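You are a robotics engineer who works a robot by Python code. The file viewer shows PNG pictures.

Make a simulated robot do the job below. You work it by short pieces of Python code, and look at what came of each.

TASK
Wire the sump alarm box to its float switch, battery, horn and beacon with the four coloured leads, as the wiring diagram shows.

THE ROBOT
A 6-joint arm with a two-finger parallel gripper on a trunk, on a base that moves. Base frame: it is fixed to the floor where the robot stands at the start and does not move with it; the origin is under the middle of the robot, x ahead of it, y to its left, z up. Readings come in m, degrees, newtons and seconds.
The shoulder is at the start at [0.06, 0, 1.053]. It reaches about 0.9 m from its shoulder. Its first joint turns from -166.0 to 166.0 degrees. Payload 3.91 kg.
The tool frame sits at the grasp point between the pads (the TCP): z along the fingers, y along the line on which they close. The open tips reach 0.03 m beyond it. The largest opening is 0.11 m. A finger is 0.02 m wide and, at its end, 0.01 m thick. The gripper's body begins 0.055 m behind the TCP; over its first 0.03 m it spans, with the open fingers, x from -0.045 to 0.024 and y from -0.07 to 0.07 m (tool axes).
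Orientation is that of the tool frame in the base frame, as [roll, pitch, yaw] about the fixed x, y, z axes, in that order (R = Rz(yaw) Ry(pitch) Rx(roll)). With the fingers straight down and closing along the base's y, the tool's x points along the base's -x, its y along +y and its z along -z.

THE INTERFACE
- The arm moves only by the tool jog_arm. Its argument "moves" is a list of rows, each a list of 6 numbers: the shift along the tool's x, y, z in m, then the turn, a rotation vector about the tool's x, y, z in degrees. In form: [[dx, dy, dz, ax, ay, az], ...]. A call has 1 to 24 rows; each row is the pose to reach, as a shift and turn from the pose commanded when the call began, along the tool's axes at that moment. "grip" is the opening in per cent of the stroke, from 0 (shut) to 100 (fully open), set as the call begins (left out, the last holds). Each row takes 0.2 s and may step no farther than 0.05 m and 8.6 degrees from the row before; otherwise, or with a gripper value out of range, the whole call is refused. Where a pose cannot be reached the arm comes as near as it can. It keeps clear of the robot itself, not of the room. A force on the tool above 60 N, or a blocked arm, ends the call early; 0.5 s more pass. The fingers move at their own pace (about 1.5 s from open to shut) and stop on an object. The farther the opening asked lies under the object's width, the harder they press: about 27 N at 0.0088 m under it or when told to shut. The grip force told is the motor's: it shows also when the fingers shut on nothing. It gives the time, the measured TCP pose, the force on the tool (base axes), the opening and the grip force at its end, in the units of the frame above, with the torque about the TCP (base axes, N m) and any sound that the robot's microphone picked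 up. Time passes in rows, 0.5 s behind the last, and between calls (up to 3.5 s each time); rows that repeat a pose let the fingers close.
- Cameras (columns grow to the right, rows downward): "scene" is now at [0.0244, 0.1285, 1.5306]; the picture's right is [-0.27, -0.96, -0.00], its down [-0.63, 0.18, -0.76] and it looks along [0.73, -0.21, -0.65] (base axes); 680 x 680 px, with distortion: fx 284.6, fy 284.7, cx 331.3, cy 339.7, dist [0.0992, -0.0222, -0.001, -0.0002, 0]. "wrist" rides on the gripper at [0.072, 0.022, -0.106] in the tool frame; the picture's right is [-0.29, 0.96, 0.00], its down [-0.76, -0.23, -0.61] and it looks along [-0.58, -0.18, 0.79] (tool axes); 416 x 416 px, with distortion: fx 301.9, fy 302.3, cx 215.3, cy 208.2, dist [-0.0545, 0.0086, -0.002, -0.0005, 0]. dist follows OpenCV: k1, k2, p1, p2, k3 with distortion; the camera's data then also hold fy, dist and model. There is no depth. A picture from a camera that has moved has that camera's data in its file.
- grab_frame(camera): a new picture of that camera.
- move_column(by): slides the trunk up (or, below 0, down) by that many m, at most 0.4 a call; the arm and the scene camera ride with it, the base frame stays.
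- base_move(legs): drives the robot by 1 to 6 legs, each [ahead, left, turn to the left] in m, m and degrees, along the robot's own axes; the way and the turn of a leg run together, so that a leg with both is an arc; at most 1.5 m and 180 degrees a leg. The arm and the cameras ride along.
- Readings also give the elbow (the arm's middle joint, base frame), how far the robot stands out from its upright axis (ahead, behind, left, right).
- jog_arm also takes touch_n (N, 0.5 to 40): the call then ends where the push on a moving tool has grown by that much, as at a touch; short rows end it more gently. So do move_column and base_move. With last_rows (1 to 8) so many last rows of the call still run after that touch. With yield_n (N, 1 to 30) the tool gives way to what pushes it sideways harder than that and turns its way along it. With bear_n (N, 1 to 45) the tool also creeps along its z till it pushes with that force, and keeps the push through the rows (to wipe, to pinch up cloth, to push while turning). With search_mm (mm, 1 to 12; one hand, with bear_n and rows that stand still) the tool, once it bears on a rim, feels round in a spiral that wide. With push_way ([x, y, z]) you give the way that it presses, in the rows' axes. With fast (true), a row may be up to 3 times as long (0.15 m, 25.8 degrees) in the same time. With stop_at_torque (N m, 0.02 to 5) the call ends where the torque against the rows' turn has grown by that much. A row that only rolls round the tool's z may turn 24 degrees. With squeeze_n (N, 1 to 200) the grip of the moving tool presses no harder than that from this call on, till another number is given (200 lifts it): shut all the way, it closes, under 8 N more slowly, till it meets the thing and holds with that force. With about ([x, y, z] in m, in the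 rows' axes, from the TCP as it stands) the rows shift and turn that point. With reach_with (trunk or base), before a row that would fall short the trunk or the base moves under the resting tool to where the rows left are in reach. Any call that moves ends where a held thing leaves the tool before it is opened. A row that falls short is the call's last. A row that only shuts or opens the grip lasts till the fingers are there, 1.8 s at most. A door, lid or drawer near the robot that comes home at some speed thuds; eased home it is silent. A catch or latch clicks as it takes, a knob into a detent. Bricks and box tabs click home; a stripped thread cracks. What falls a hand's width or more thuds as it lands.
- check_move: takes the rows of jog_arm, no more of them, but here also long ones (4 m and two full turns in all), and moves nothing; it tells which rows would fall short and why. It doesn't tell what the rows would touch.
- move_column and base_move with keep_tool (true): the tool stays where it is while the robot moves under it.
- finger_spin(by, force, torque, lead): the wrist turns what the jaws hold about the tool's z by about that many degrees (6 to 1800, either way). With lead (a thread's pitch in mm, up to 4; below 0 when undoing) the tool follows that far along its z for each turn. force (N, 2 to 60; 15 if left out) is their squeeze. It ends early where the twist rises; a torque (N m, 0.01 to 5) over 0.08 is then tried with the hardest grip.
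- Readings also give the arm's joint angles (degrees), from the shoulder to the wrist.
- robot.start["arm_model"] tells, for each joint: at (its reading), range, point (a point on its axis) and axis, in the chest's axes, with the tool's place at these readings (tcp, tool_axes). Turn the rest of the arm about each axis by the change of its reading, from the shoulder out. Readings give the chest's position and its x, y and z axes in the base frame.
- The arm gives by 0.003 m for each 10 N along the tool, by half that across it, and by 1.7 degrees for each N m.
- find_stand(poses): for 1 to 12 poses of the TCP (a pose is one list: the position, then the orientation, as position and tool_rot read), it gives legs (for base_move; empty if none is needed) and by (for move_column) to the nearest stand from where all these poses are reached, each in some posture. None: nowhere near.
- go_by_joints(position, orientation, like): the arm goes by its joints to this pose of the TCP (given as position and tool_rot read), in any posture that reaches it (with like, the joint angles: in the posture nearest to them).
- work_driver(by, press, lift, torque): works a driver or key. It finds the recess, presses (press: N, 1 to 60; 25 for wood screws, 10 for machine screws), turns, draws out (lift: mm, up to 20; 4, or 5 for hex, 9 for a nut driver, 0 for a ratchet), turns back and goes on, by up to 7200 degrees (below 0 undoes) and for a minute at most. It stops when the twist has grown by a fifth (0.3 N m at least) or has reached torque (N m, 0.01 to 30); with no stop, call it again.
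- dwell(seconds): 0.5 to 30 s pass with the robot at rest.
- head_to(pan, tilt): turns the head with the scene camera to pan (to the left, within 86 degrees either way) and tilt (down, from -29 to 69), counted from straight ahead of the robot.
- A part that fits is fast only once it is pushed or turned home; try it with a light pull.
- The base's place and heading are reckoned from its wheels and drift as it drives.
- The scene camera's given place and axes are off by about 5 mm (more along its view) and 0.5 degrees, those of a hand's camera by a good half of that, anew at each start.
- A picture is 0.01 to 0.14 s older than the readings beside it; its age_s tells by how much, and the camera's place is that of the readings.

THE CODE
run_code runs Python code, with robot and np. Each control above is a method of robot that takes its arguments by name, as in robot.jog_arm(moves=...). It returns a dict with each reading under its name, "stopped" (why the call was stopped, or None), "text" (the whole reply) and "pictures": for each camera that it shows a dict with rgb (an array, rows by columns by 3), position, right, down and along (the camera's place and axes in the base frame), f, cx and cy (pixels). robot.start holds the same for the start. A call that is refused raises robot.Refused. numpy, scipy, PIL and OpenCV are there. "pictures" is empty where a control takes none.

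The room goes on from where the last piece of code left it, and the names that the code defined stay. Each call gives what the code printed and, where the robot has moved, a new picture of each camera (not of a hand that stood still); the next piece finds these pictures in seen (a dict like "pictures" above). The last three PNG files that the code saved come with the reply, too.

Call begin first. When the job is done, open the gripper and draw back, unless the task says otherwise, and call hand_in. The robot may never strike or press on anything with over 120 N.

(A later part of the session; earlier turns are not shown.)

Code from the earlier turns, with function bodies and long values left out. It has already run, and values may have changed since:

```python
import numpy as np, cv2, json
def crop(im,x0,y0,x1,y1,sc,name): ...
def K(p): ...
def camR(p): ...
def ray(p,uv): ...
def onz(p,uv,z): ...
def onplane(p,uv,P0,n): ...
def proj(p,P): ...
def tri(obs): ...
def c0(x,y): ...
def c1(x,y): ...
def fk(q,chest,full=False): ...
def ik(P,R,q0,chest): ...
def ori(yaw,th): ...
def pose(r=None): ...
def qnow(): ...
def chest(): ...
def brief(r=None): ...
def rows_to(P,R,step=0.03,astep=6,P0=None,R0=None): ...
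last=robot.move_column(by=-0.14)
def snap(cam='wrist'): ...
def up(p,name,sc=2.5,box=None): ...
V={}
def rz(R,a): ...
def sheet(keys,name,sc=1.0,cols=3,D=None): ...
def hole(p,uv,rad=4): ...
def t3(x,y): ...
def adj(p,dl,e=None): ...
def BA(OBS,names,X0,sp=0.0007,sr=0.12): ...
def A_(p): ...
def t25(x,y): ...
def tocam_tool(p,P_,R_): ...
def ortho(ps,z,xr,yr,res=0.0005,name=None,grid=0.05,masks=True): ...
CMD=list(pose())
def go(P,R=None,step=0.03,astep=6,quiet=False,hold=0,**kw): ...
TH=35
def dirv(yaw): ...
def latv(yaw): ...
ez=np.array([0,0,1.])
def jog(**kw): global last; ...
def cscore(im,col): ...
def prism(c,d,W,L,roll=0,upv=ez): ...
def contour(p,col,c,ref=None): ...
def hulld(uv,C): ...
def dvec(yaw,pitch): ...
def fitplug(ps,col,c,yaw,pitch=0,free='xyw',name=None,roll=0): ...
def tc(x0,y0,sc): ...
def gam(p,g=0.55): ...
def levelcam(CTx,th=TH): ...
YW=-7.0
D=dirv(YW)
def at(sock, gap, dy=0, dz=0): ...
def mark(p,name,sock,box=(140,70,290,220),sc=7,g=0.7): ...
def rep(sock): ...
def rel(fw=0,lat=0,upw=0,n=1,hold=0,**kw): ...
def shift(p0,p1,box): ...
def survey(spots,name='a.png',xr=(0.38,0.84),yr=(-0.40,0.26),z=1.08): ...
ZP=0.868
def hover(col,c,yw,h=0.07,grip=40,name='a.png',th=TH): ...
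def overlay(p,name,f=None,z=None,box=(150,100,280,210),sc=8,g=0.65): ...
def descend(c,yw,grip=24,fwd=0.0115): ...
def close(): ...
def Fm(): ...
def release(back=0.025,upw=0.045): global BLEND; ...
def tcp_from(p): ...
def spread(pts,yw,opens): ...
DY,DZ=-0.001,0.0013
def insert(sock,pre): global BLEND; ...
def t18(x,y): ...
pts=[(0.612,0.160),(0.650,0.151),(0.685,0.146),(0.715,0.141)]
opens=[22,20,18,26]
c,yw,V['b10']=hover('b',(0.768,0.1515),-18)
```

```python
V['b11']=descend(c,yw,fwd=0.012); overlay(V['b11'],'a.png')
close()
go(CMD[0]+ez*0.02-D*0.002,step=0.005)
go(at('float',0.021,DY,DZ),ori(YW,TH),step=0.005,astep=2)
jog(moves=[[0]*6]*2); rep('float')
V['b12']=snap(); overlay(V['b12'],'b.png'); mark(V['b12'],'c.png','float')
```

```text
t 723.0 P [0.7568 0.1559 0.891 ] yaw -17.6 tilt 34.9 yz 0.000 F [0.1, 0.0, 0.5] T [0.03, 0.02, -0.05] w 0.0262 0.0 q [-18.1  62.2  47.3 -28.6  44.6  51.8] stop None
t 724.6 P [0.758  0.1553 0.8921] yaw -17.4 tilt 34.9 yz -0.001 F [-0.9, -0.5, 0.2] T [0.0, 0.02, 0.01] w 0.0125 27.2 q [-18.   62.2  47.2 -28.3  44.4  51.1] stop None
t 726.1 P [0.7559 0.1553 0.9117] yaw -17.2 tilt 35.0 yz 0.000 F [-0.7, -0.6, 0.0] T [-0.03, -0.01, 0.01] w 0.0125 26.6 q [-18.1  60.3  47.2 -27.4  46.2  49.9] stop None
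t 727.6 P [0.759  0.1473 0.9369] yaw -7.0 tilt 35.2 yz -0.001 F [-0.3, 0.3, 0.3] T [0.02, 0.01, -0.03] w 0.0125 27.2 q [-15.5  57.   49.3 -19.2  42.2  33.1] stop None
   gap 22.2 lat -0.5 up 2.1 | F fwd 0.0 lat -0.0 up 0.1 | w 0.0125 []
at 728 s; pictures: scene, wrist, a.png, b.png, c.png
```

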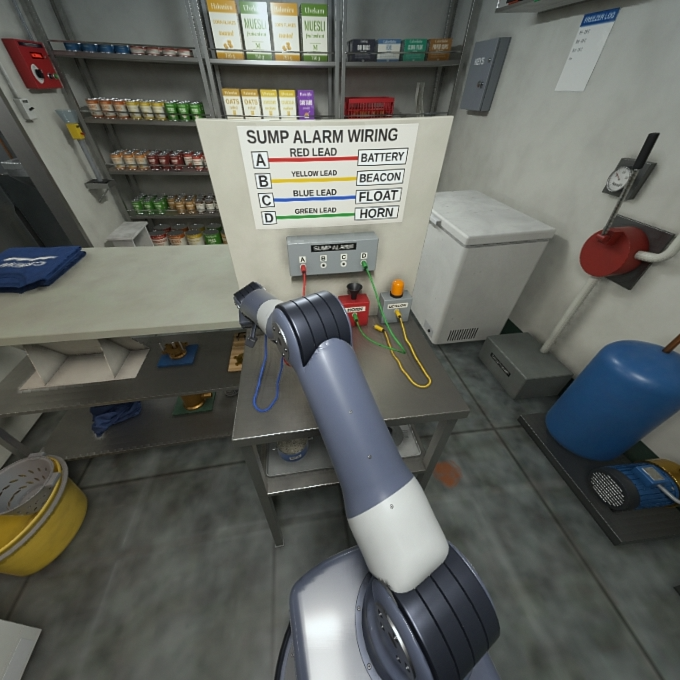

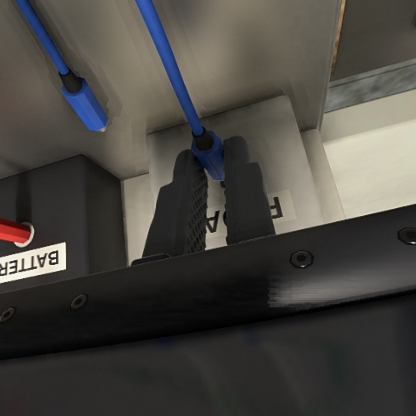

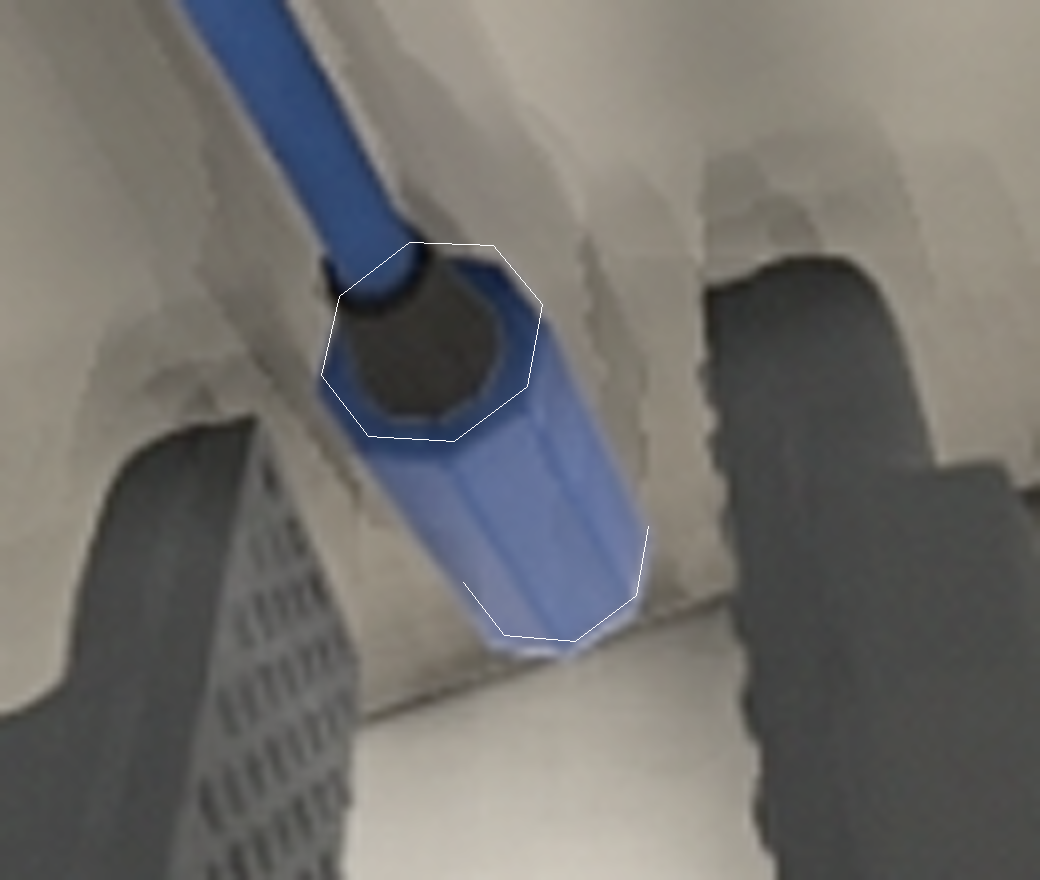

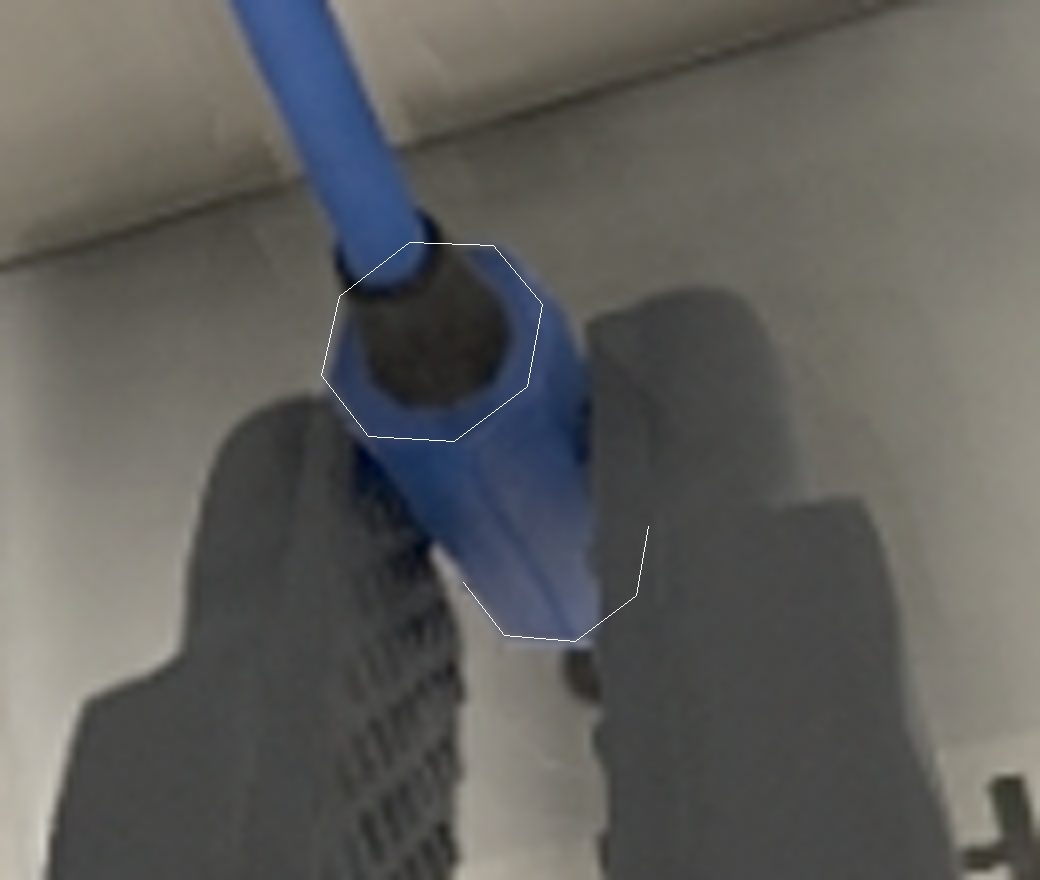

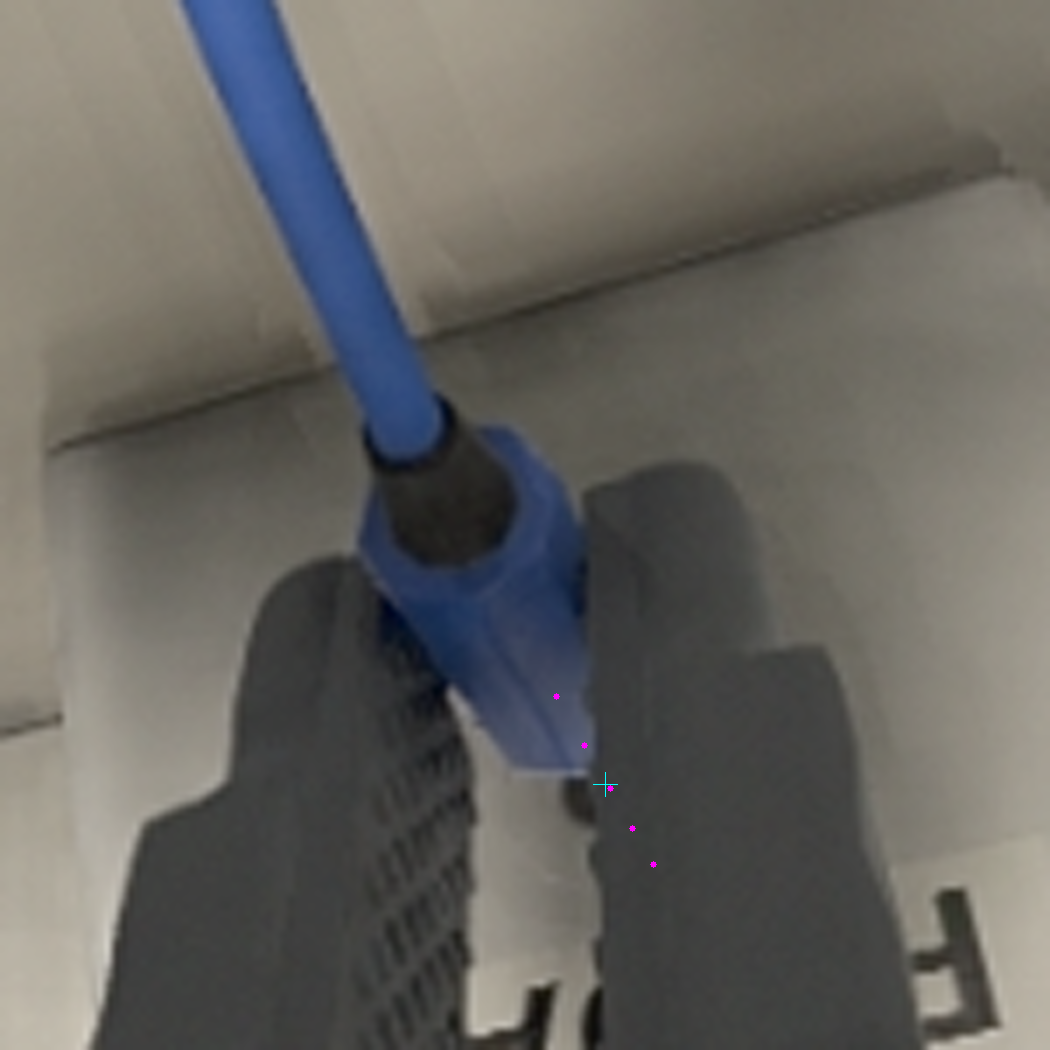

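```python
BLEND=0
rel(0,-0.0008,0.0002)
ok=insert('float',0.008)
print(ok)
p=snap('wrist'); up(p,'w.png',2)
```

```text
gap 13.7 lat -0.7 up 3.2 | F fwd 0.1 lat -0.1 up -0.2 | w 0.0125 []
   gap 11.8 lat -1.0 up 1.0 | F fwd 0.3 lat -0.0 up -0.5 | w 0.0125 []
   gap 11.8 lat -0.4 up 2.0 | F fwd 0.2 lat -0.4 up 0.1 | w 0.0125 []
   gap 11.3 lat -1.4 up 1.7 | F fwd -1.4 lat -2.0 up 0.1 | w 0.0125 []
   gap 9.4 lat -2.0 up 1.9 | F fwd -2.3 lat -2.3 up 0.1 | w 0.0125 []
   gap 7.4 lat -2.2 up 2.1 | F fwd -4.3 lat -0.6 up 1.1 | w 0.0125 []
   gap 6.7 lat -0.6 up 2.1 | F fwd -5.6 lat -0.4 up 2.2 | w 0.0125 []
   gap 6.8 lat -1.4 up 1.4 | F fwd -7.2 lat -0.2 up 1.0 | w 0.0125 []
   gap 4.9 lat -1.2 up 2.8 | F fwd -9.7 lat -0.2 up 0.5 | w 0.0125 []
   gap 4.6 lat -1.3 up 3.0 | F fwd -11.4 lat -1.3 up 0.8 | w 0.0125 []
   gap 3.4 lat -1.4 up 1.3 | F fwd -9.5 lat 0.8 up 0.4 | w 0.0125 []
   gap 0.7 lat -1.6 up 3.5 | F fwd -9.4 lat 0.8 up 0.7 | w 0.0125 ['heard: snap']
   gap 0.5 lat -1.6 up 3.6 | F fwd -12.0 lat 0.2 up 0.8 | w 0.0125 []
   gap 0.8 lat -1.8 up 3.1 | F fwd -0.0 lat 2.3 up 1.8 | w 0.0125 []
   gap 0.8 lat -1.8 up 3.1 | F fwd 1.4 lat 2.6 up 2.1 | w 0.0125 []
   gap 0.9 lat -1.8 up 3.0 | F fwd 4.2 lat 2.8 up 2.2 | w 0.0125 []
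pull 4.204614508108883
   gap 0.7 lat -1.8 up 3.3 | F fwd -5.6 lat 2.8 up 3.3 | w 0.0125 []
   gap 0.8 lat -1.9 up 3.2 | F fwd -2.0 lat 2.9 up 2.6 | w 0.0125 []
True
at 748 s; pictures: scene, wrist, w.png
```

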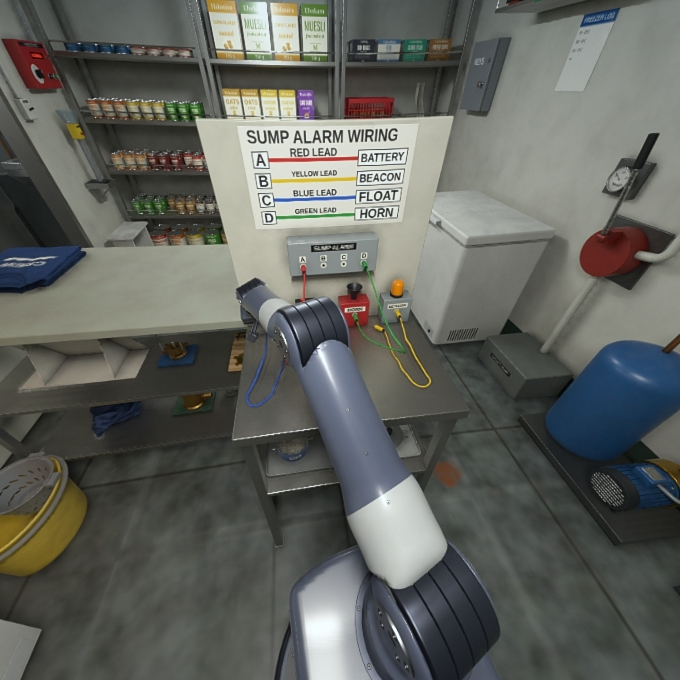

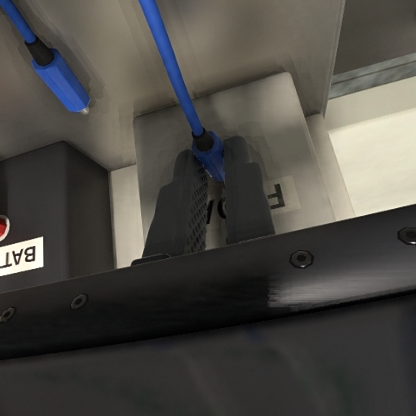

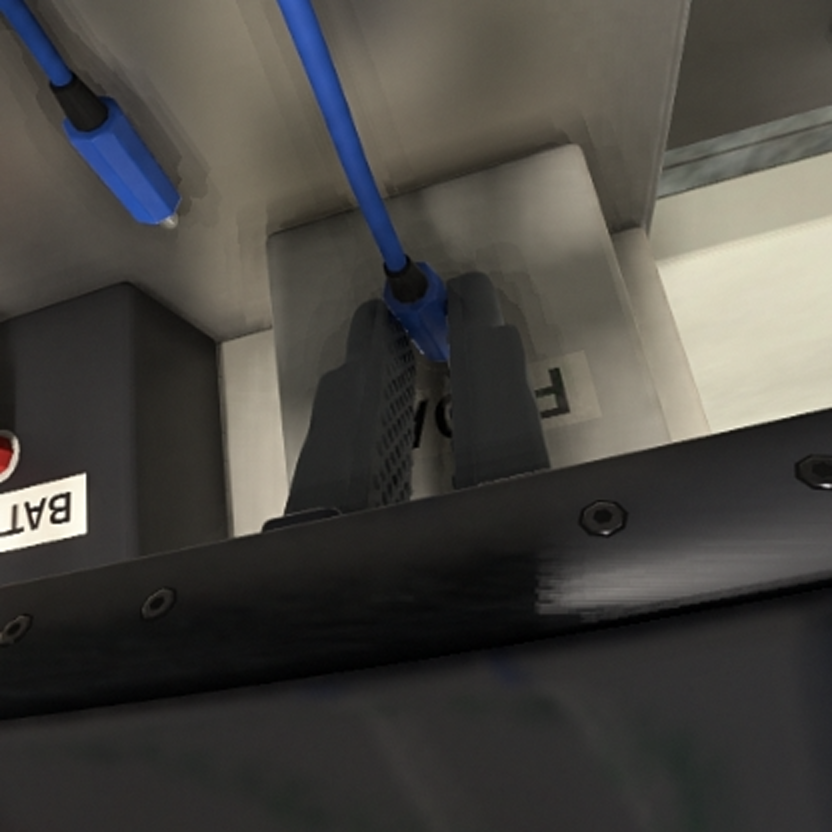

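```python
release()
p=snap('wrist'); up(p,'w.png',2)
print(pose())
```

```text
t 751.1 P [0.7564 0.1447 0.9804] yaw -7.3 tilt 35.2 yz -0.001 F [-0.4, 0.4, 0.1] T [-0.01, -0.01, 0.03] w 0.0303 0.0 q [-15.4  53.7  47.7 -17.7  47.   31.2] stop None
(array([0.7564, 0.1447, 0.9804]), array([[-0.8107,  0.1263,  0.5717],
       [ 0.1024,  0.992 , -0.074 ],
       [-0.5764, -0.0014, -0.8171]]))
at 751 s; pictures: scene, wrist, w.png
```

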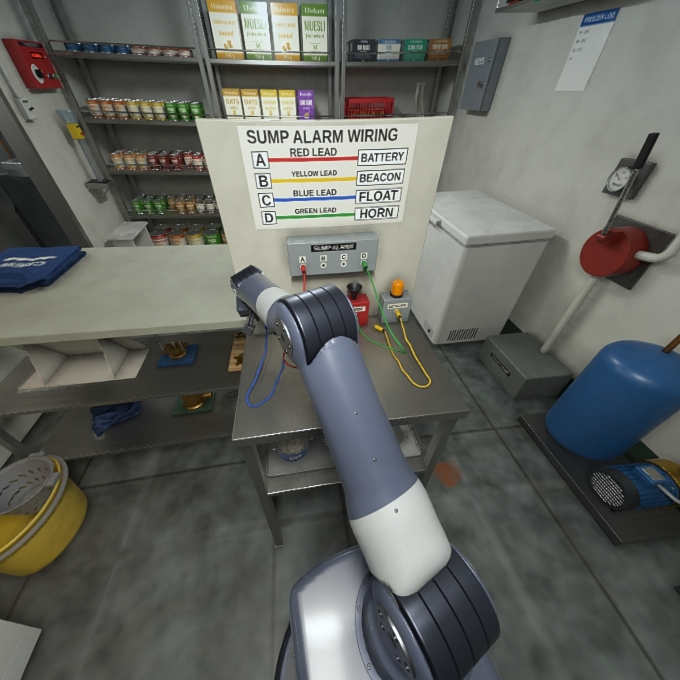

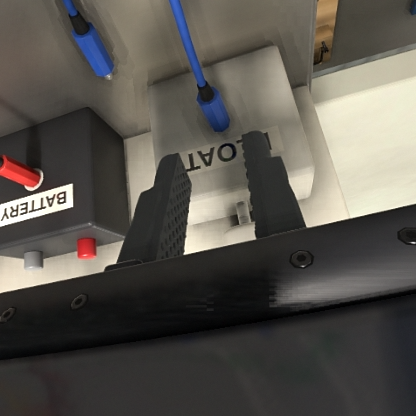

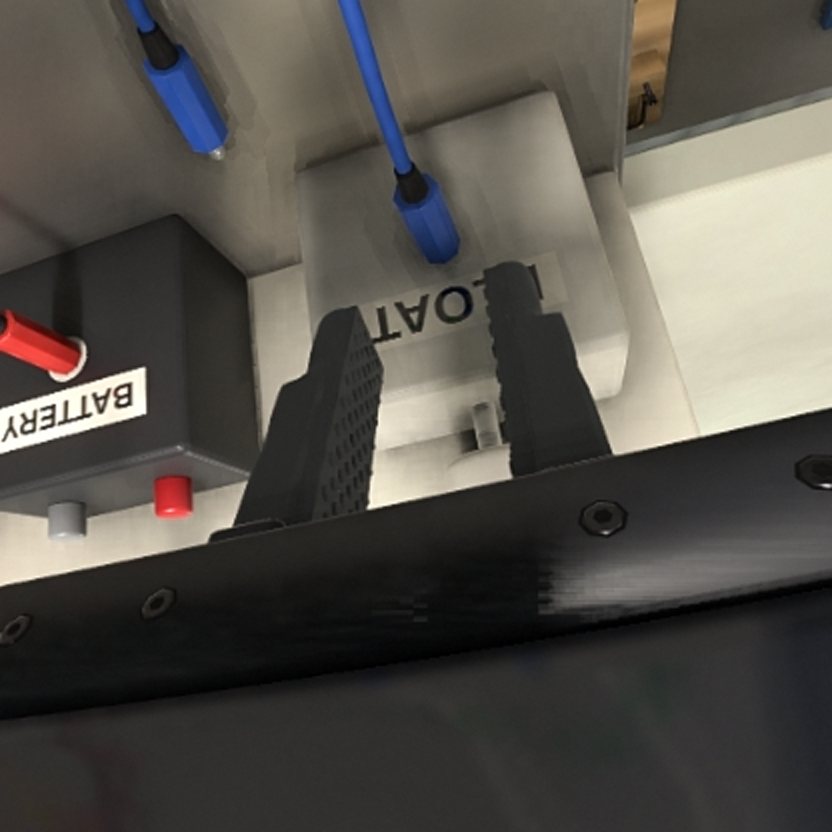

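```python
c,yw,_=fitplug([A_(p)],'b',np.array([0.752,0.086,ZP]),-20,free='xyw',roll=20,name='a.png')
print(c,yw)
s=snap('scene'); up(s,'s.png',4,box=(220,220,450,430))
```

```text
{'x': 755.36, 'y': 85.99, 'z': 868.0, 'w': -18.48, 'p': 0.0, 'W': 12.0, 'L': 30.0, 'r': 20.0} med 0.42 p90 0.87
[0.7554 0.086  0.868 ] -18.478716383673166
at 751 s; pictures: a.png, s.png
```

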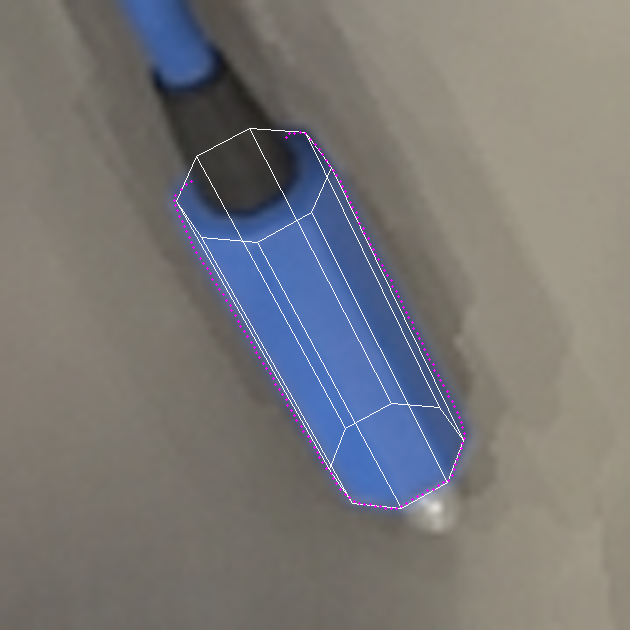

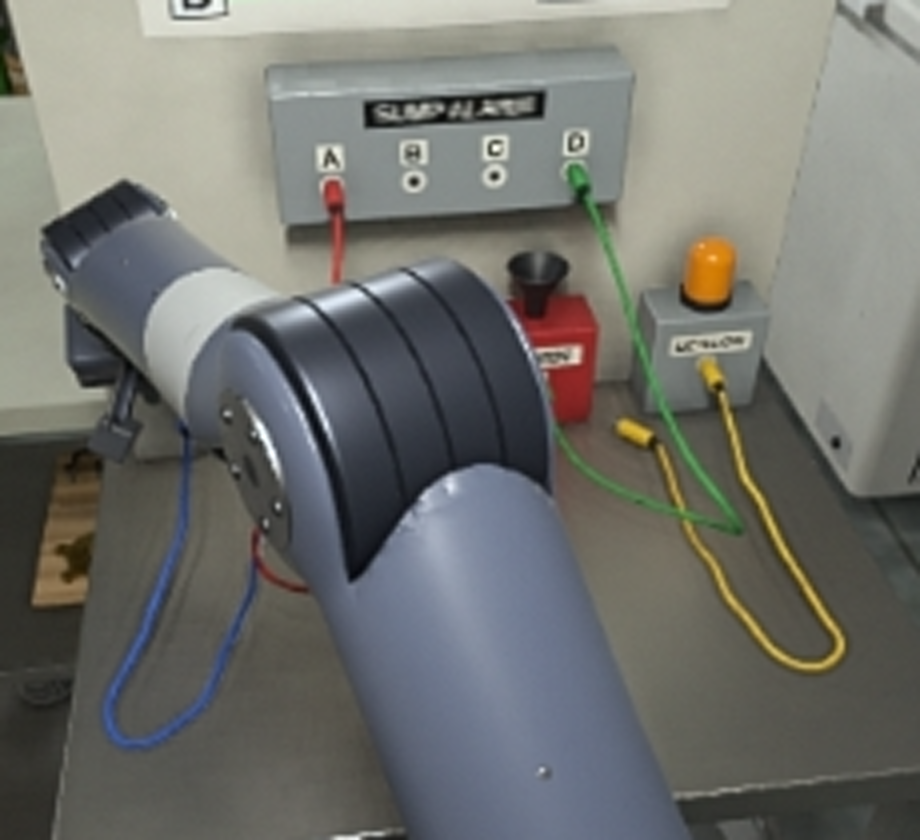

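```python
BLEND=0.3
go(c+ez*(0.023+0.07)-dirv(yw)*0.012,ori(-20,TH),grip=32,step=0.01,astep=3,touch_n=4)
p=snap()
c,yw,_=fitplug([A_(p)],'b',c,yw,free='xyw',roll=20,name='a.png')
s=snap('scene'); up(s,'s.png',4,box=(220,220,450,430))
```

```text
t 753.9 P [0.7456 0.0893 0.9621] yaw -20.2 tilt 34.9 yz 0.000 F [-0.4, 1.6, 0.1] T [-0.03, 0.0, 0.0] w 0.0354 0.1 q [-12.6  52.8  52.5 -25.1  47.   45.6] stop None
{'x': 754.59, 'y': 86.03, 'z': 868.0, 'w': -17.04, 'p': 0.0, 'W': 12.0, 'L': 30.0, 'r': 20.0} med 0.14 p90 0.39
at 754 s; pictures: scene, wrist, a.png, s.png
```

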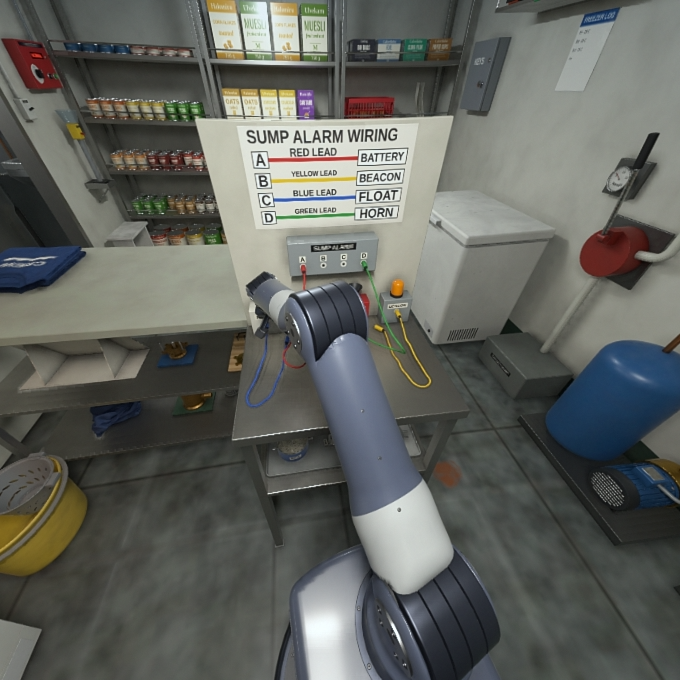

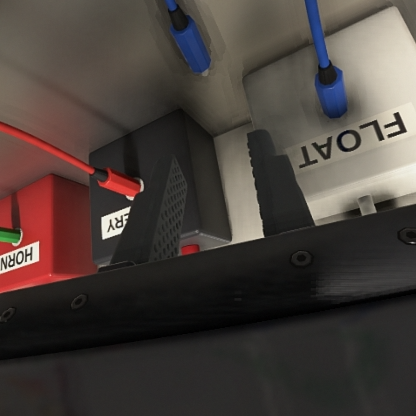

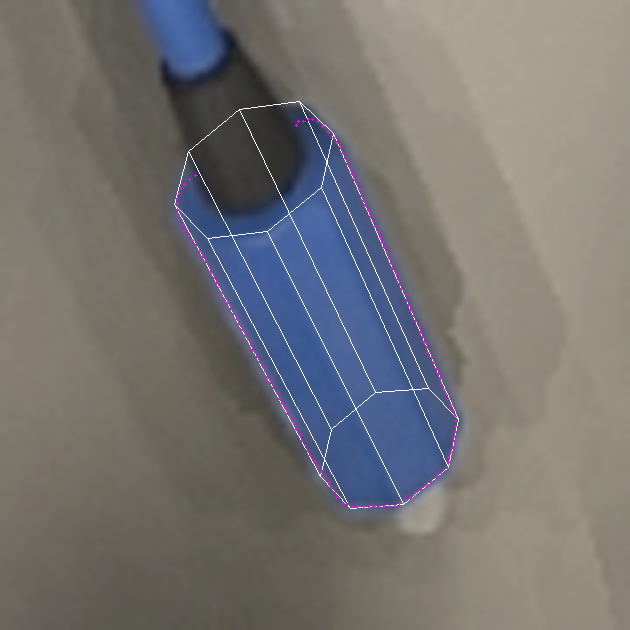

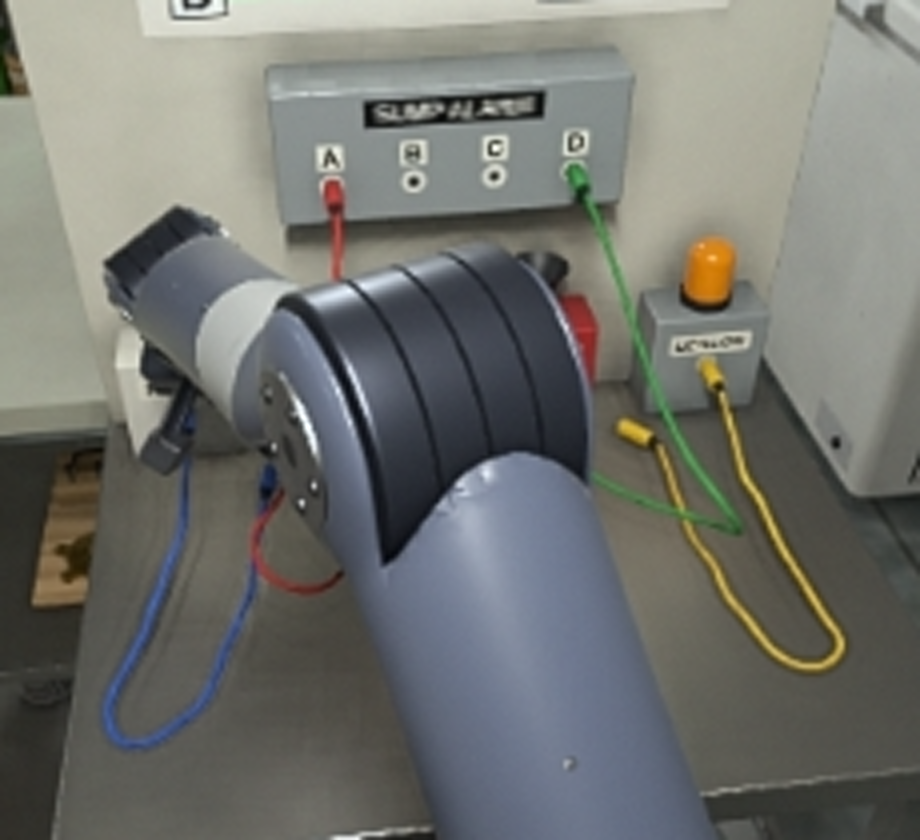

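```python
yw=-18
G=np.r_[(c-dirv(yw)*0.0115)[:2],0.8915]
go(G+ez*0.04,ori(yw,TH),grip=24,step=0.008,touch_n=4)
go(G+ez*0.015,ori(yw,TH),step=0.006,touch_n=4)
go(G,ori(yw,TH),step=0.002,touch_n=4)
p=snap(); overlay(p,'a.png')
s=snap('scene'); up(s,'s.png',4,box=(220,220,450,430))
```

```text
t 755.5 P [0.7436 0.09   0.9319] yaw -18.3 tilt 34.7 yz -0.004 F [0.5, -1.6, -0.5] T [-0.02, -0.01, 0.03] w 0.0263 0.1 q [-12.5  54.5  54.9 -25.7  42.9  45.5] stop None
t 756.9 P [0.7444 0.0895 0.9072] yaw -18.0 tilt 34.9 yz -0.001 F [0.3, 0.8, -0.1] T [-0.02, 0.03, 0.01] w 0.0263 0.0 q [-12.4  56.2  56.3 -27.1  39.7  47.2] stop None
t 758.8 P [0.7431 0.09   0.891 ] yaw -18.0 tilt 34.9 yz -0.001 F [0.8, 0.0, -0.3] T [0.01, 0.0, -0.02] w 0.0263 0.0 q [-12.4  57.3  57.  -28.1  38.   48.5] stop None
at 759 s; pictures: scene, wrist, a.png, s.png
```

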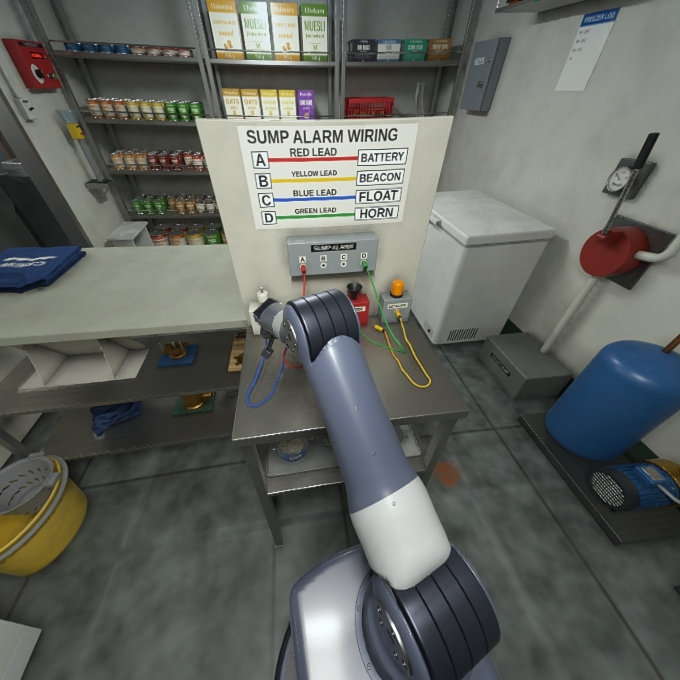

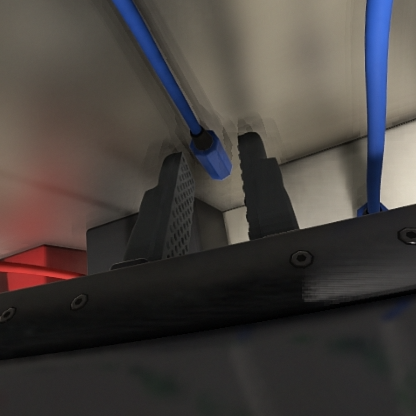

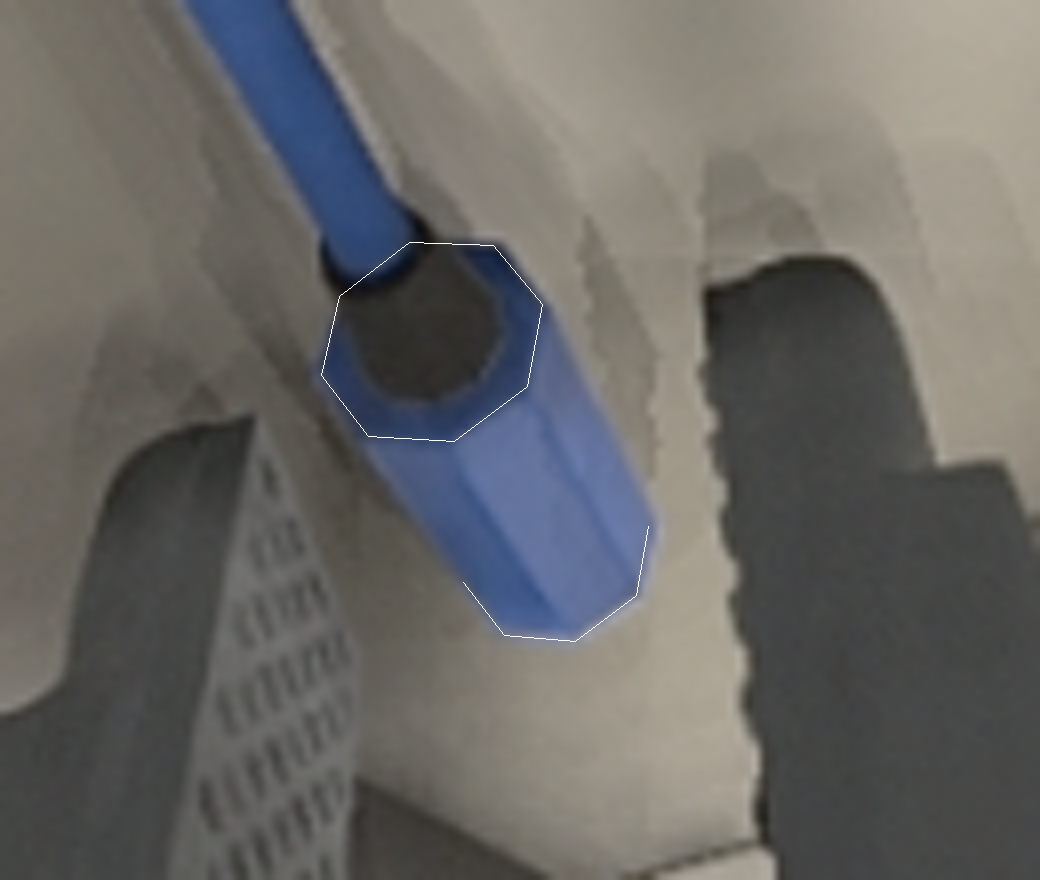

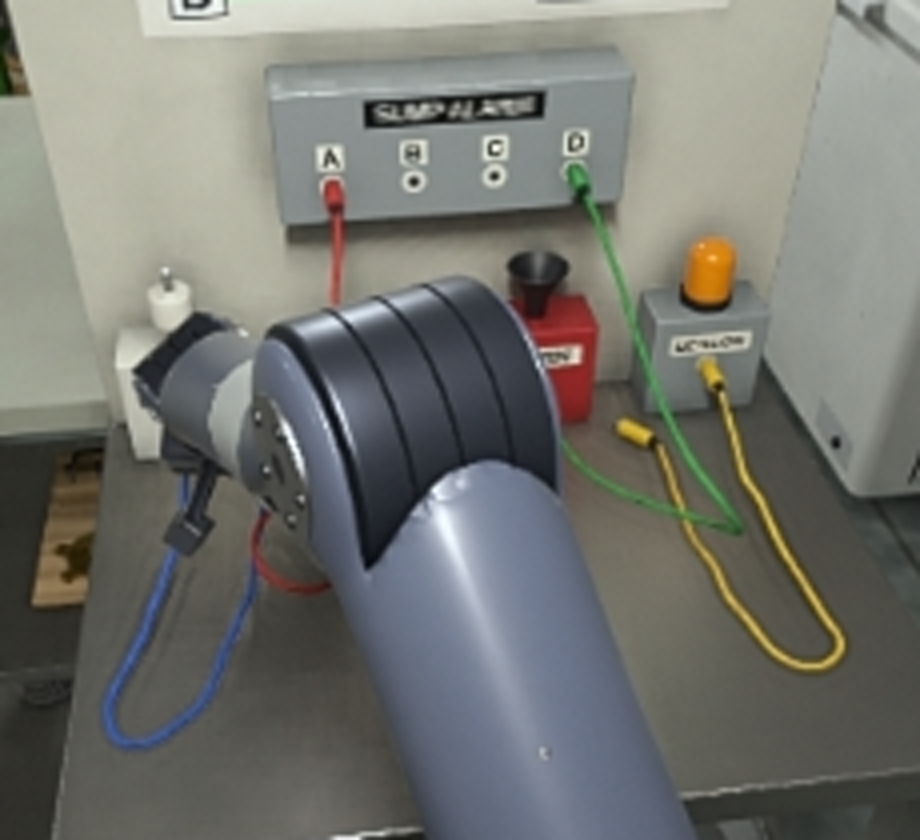

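```python
close(); brief()
go(CMD[0]+ez*0.008,None,step=0.003)
p=snap(); overlay(p,'a.png')
```

```text
t 760.1 P [0.7428 0.0899 0.891 ] yaw -18.0 tilt 34.9 yz -0.003 F [0.6, 0.2, -0.5] T [-0.03, 0.01, -0.03] w 0.0125 26.8 q [-12.4  57.3  57.  -28.1  38.1  48.5] stop None
t 760.1 P [0.7428 0.0899 0.891 ] yaw -18.0 tilt 34.9 yz -0.003 F [0.6, 0.2, -0.5] T [-0.03, 0.01, -0.03] w 0.0125 26.8 q [-12.4  57.3  57.  -28.1  38.1  48.5] stop None
t 761.2 P [0.7436 0.0892 0.8997] yaw -18.0 tilt 34.9 yz -0.003 F [0.3, -0.2, -1.1] T [-0.02, -0.01, 0.01] w 0.0125 27.2 q [-12.4  56.7  56.6 -27.5  39.   47.7] stop None
at 761 s; pictures: scene, wrist, a.png
```

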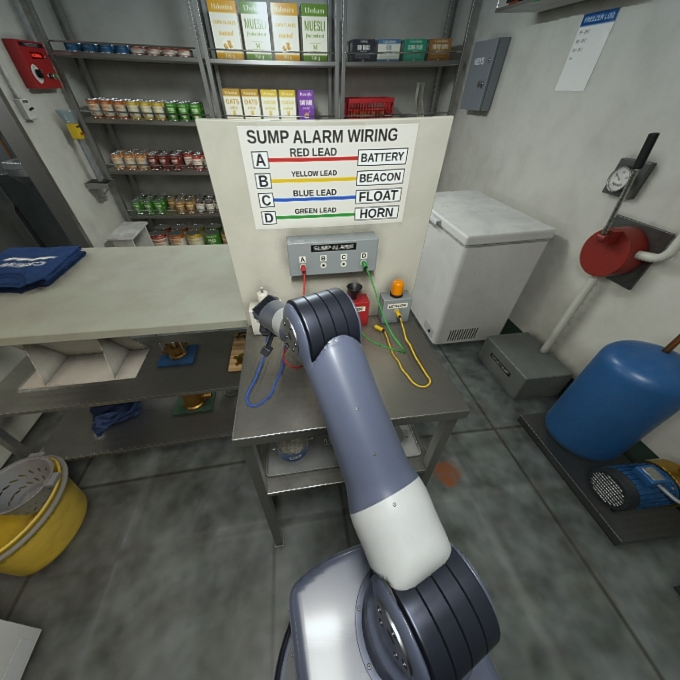

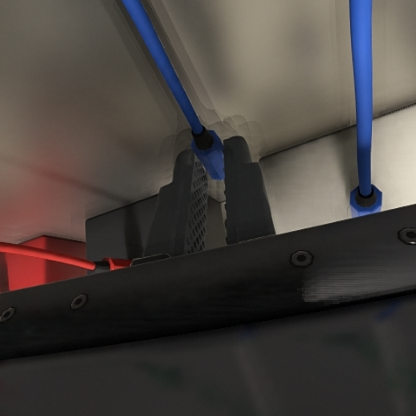

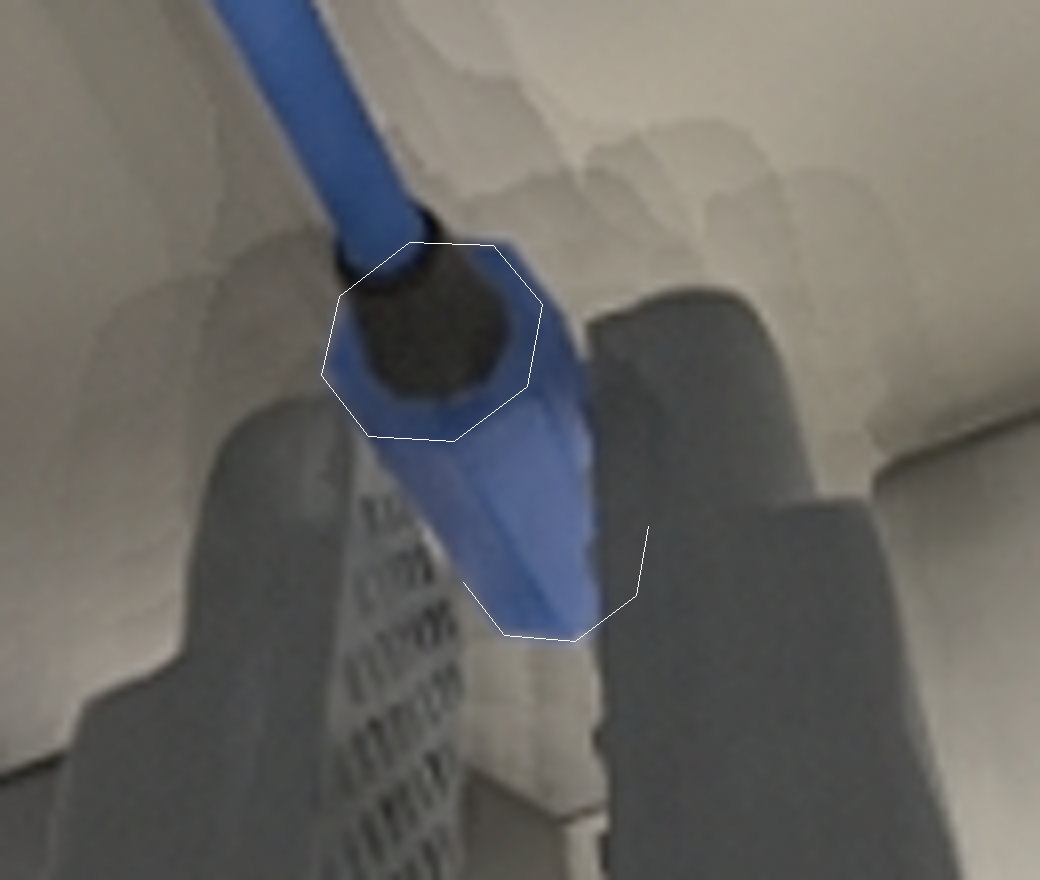

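```python
go(np.array([0.735,0.10,0.96]),ori(-20,TH),step=0.01,touch_n=5)
go(np.array([0.72,0.16,1.0]),ori(-18,TH),step=0.01,touch_n=5)
s=snap('scene'); up(s,'s0.png',4,box=(220,220,450,430))
go(np.array([0.70,0.16,1.10]),ori(-14,TH),step=0.01,touch_n=5)
s=snap('scene'); up(s,'s.png',4,box=(220,220,450,430))
p=snap(); up(p,'w.png',2)
```

```text
t 764.0 P [0.7338 0.0988 0.9601] yaw -20.1 tilt 35.3 yz 0.003 F [-0.2, -0.5, 0.1] T [-0.03, -0.03, -0.05] w 0.0125 26.7 q [-13.8  51.5  55.6 -26.5  45.6  48. ] stop None
t 767.7 P [0.7187 0.16   1.0007] yaw -18.0 tilt 35.4 yz -0.001 F [0.2, -0.2, 1.3] T [0.0, 0.02, 0.01] w 0.0125 27.0 q [-19.8  49.3  52.2 -26.5  52.5  49.2] stop None
t 772.4 P [0.6995 0.1597 1.1011] yaw -13.8 tilt 34.9 yz -0.001 F [1.5, 0.2, -0.4] T [0.01, 0.0, 0.03] w 0.0125 26.7 q [-19.8  41.9  47.4 -21.1  62.2  38.8] stop None
at 773 s; pictures: scene, wrist, s0.png, s.png, w.png
```

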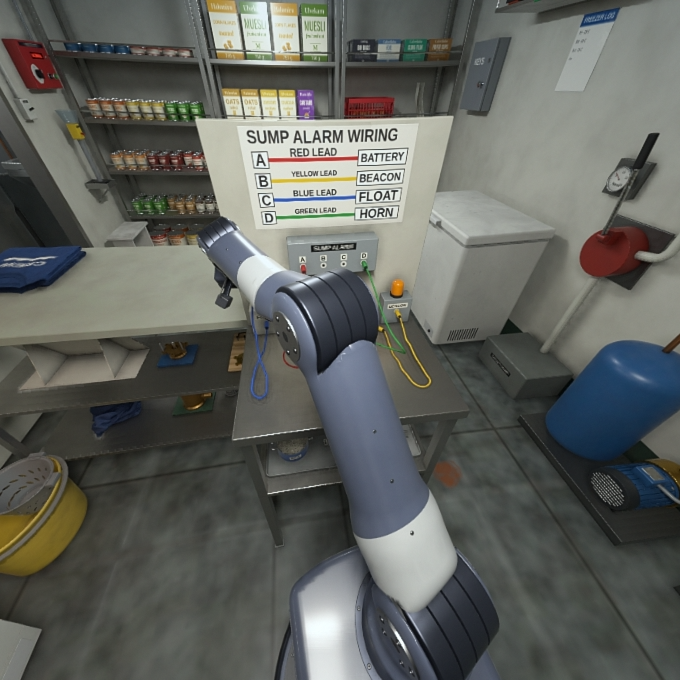

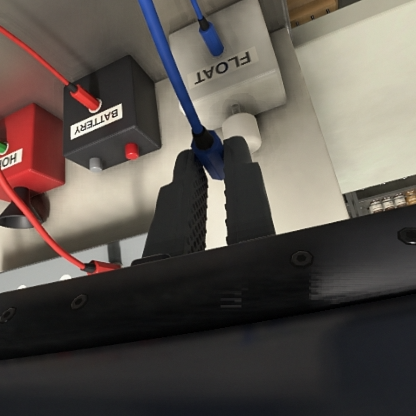

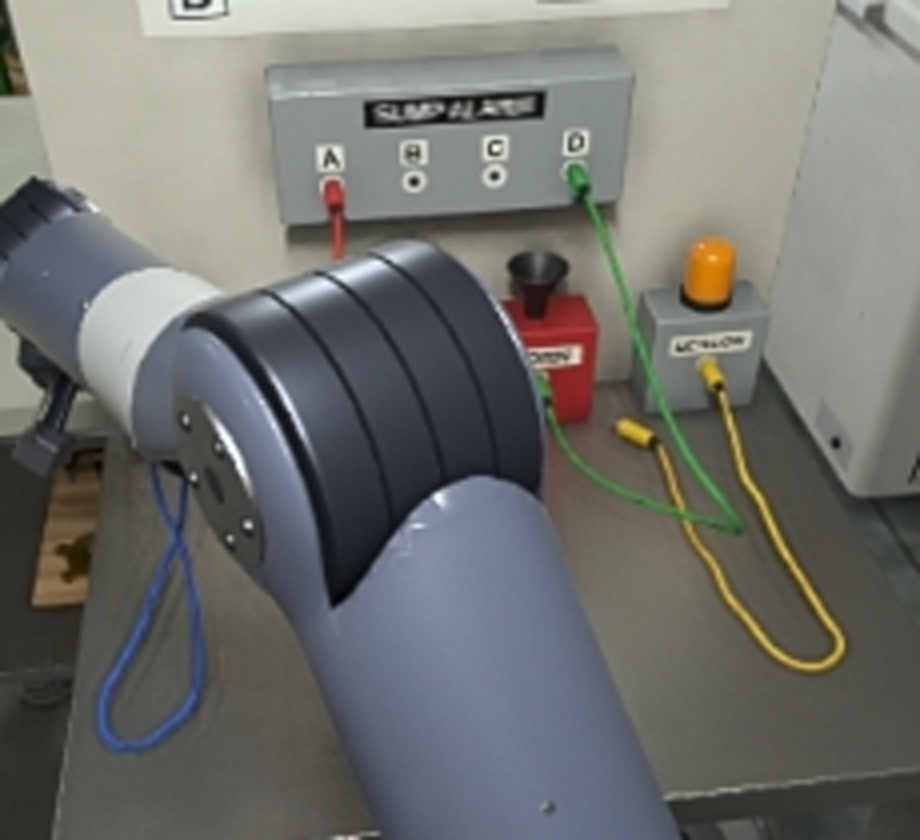

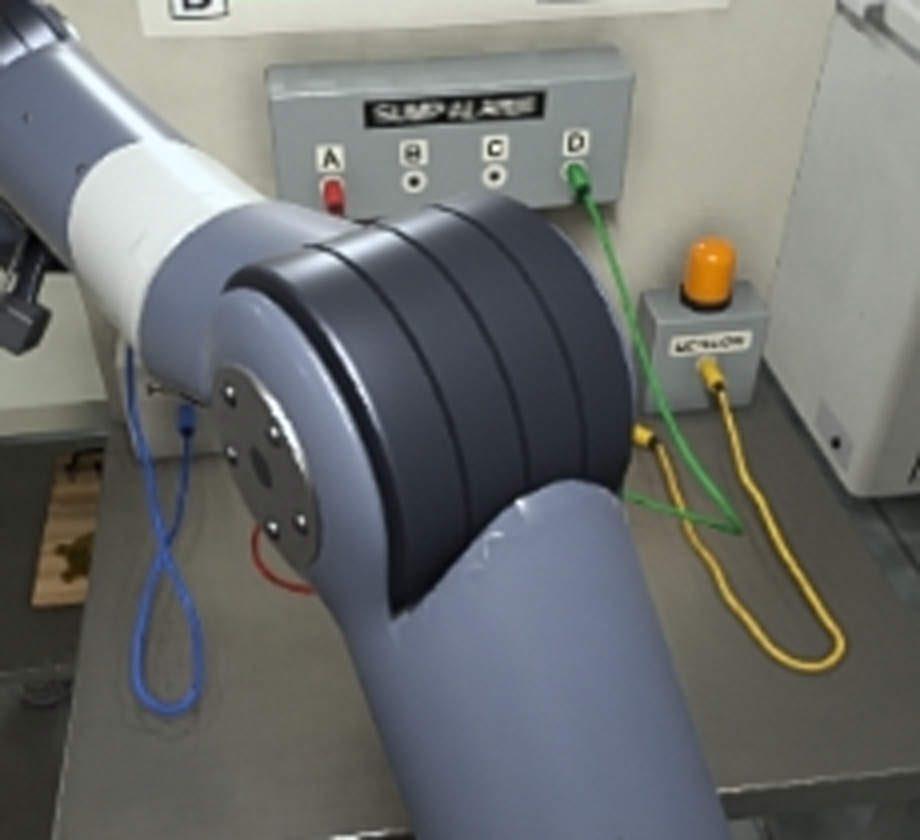

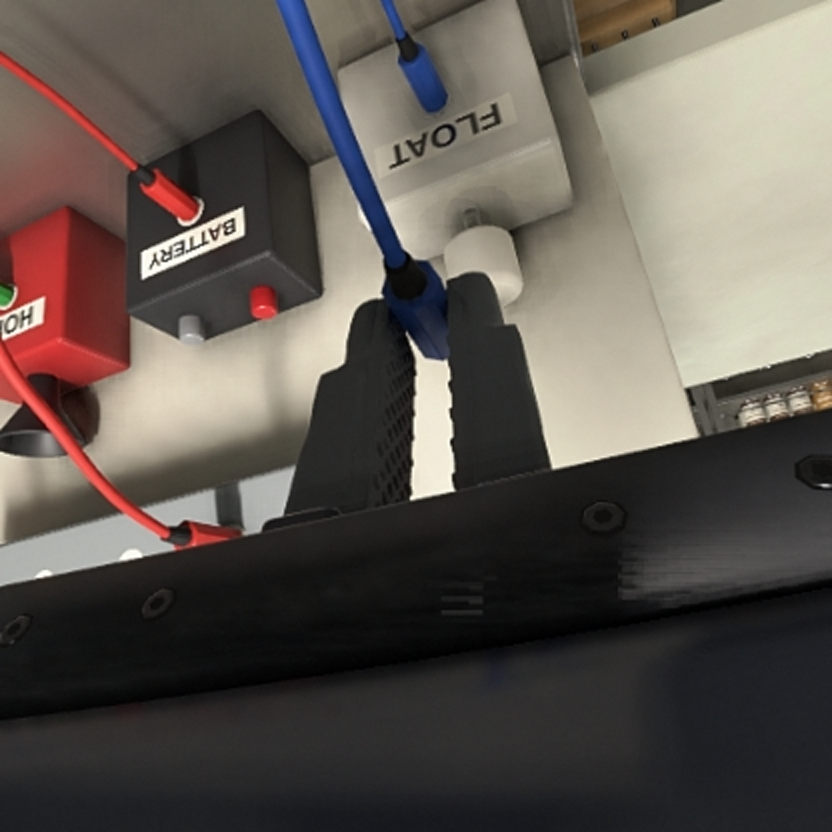

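```python
go(np.array([0.69,0.14,1.165]),ori(-9,TH),step=0.01,touch_n=5)
go(np.array([0.68,0.03,1.17]),ori(YW,TH),step=0.01,touch_n=5)
s=snap('scene'); up(s,'s0.png',4,box=(220,220,450,430))
if not last['stopped']:
    go(np.array([0.675,-0.097,1.16]),ori(YW,TH),step=0.01,touch_n=5)
s=snap('scene'); up(s,'s.png',4,box=(220,220,450,430))
p=snap(); up(p,'w.png',2)
```

```text
t 776.4 P [0.69   0.1406 1.165 ] yaw -9.0 tilt 35.0 yz 0.001 F [-0.3, -0.1, 0.1] T [-0.01, -0.03, 0.04] w 0.0125 26.6 q [-17.1  37.9  43.  -15.8  67.7  28.1] stop None
t 781.6 P [0.6786 0.0296 1.1702] yaw -7.3 tilt 34.9 yz -0.001 F [0.3, 0.3, 0.5] T [0.0, 0.02, 0.02] w 0.0125 26.7 q [-5.  31.9 51.4 -7.8 62.6 13.6] stop None
t 788.3 P [ 0.6762 -0.0982  1.1594] yaw -7.1 tilt 34.8 yz 0.001 F [0.7, -0.9, -0.7] T [0.0, -0.03, 0.02] w 0.0125 27.0 q [ 9.5 32.  52.9  1.6 60.2 -2.7] stop None
at 789 s; pictures: scene, wrist, s0.png, s.png, w.png
```

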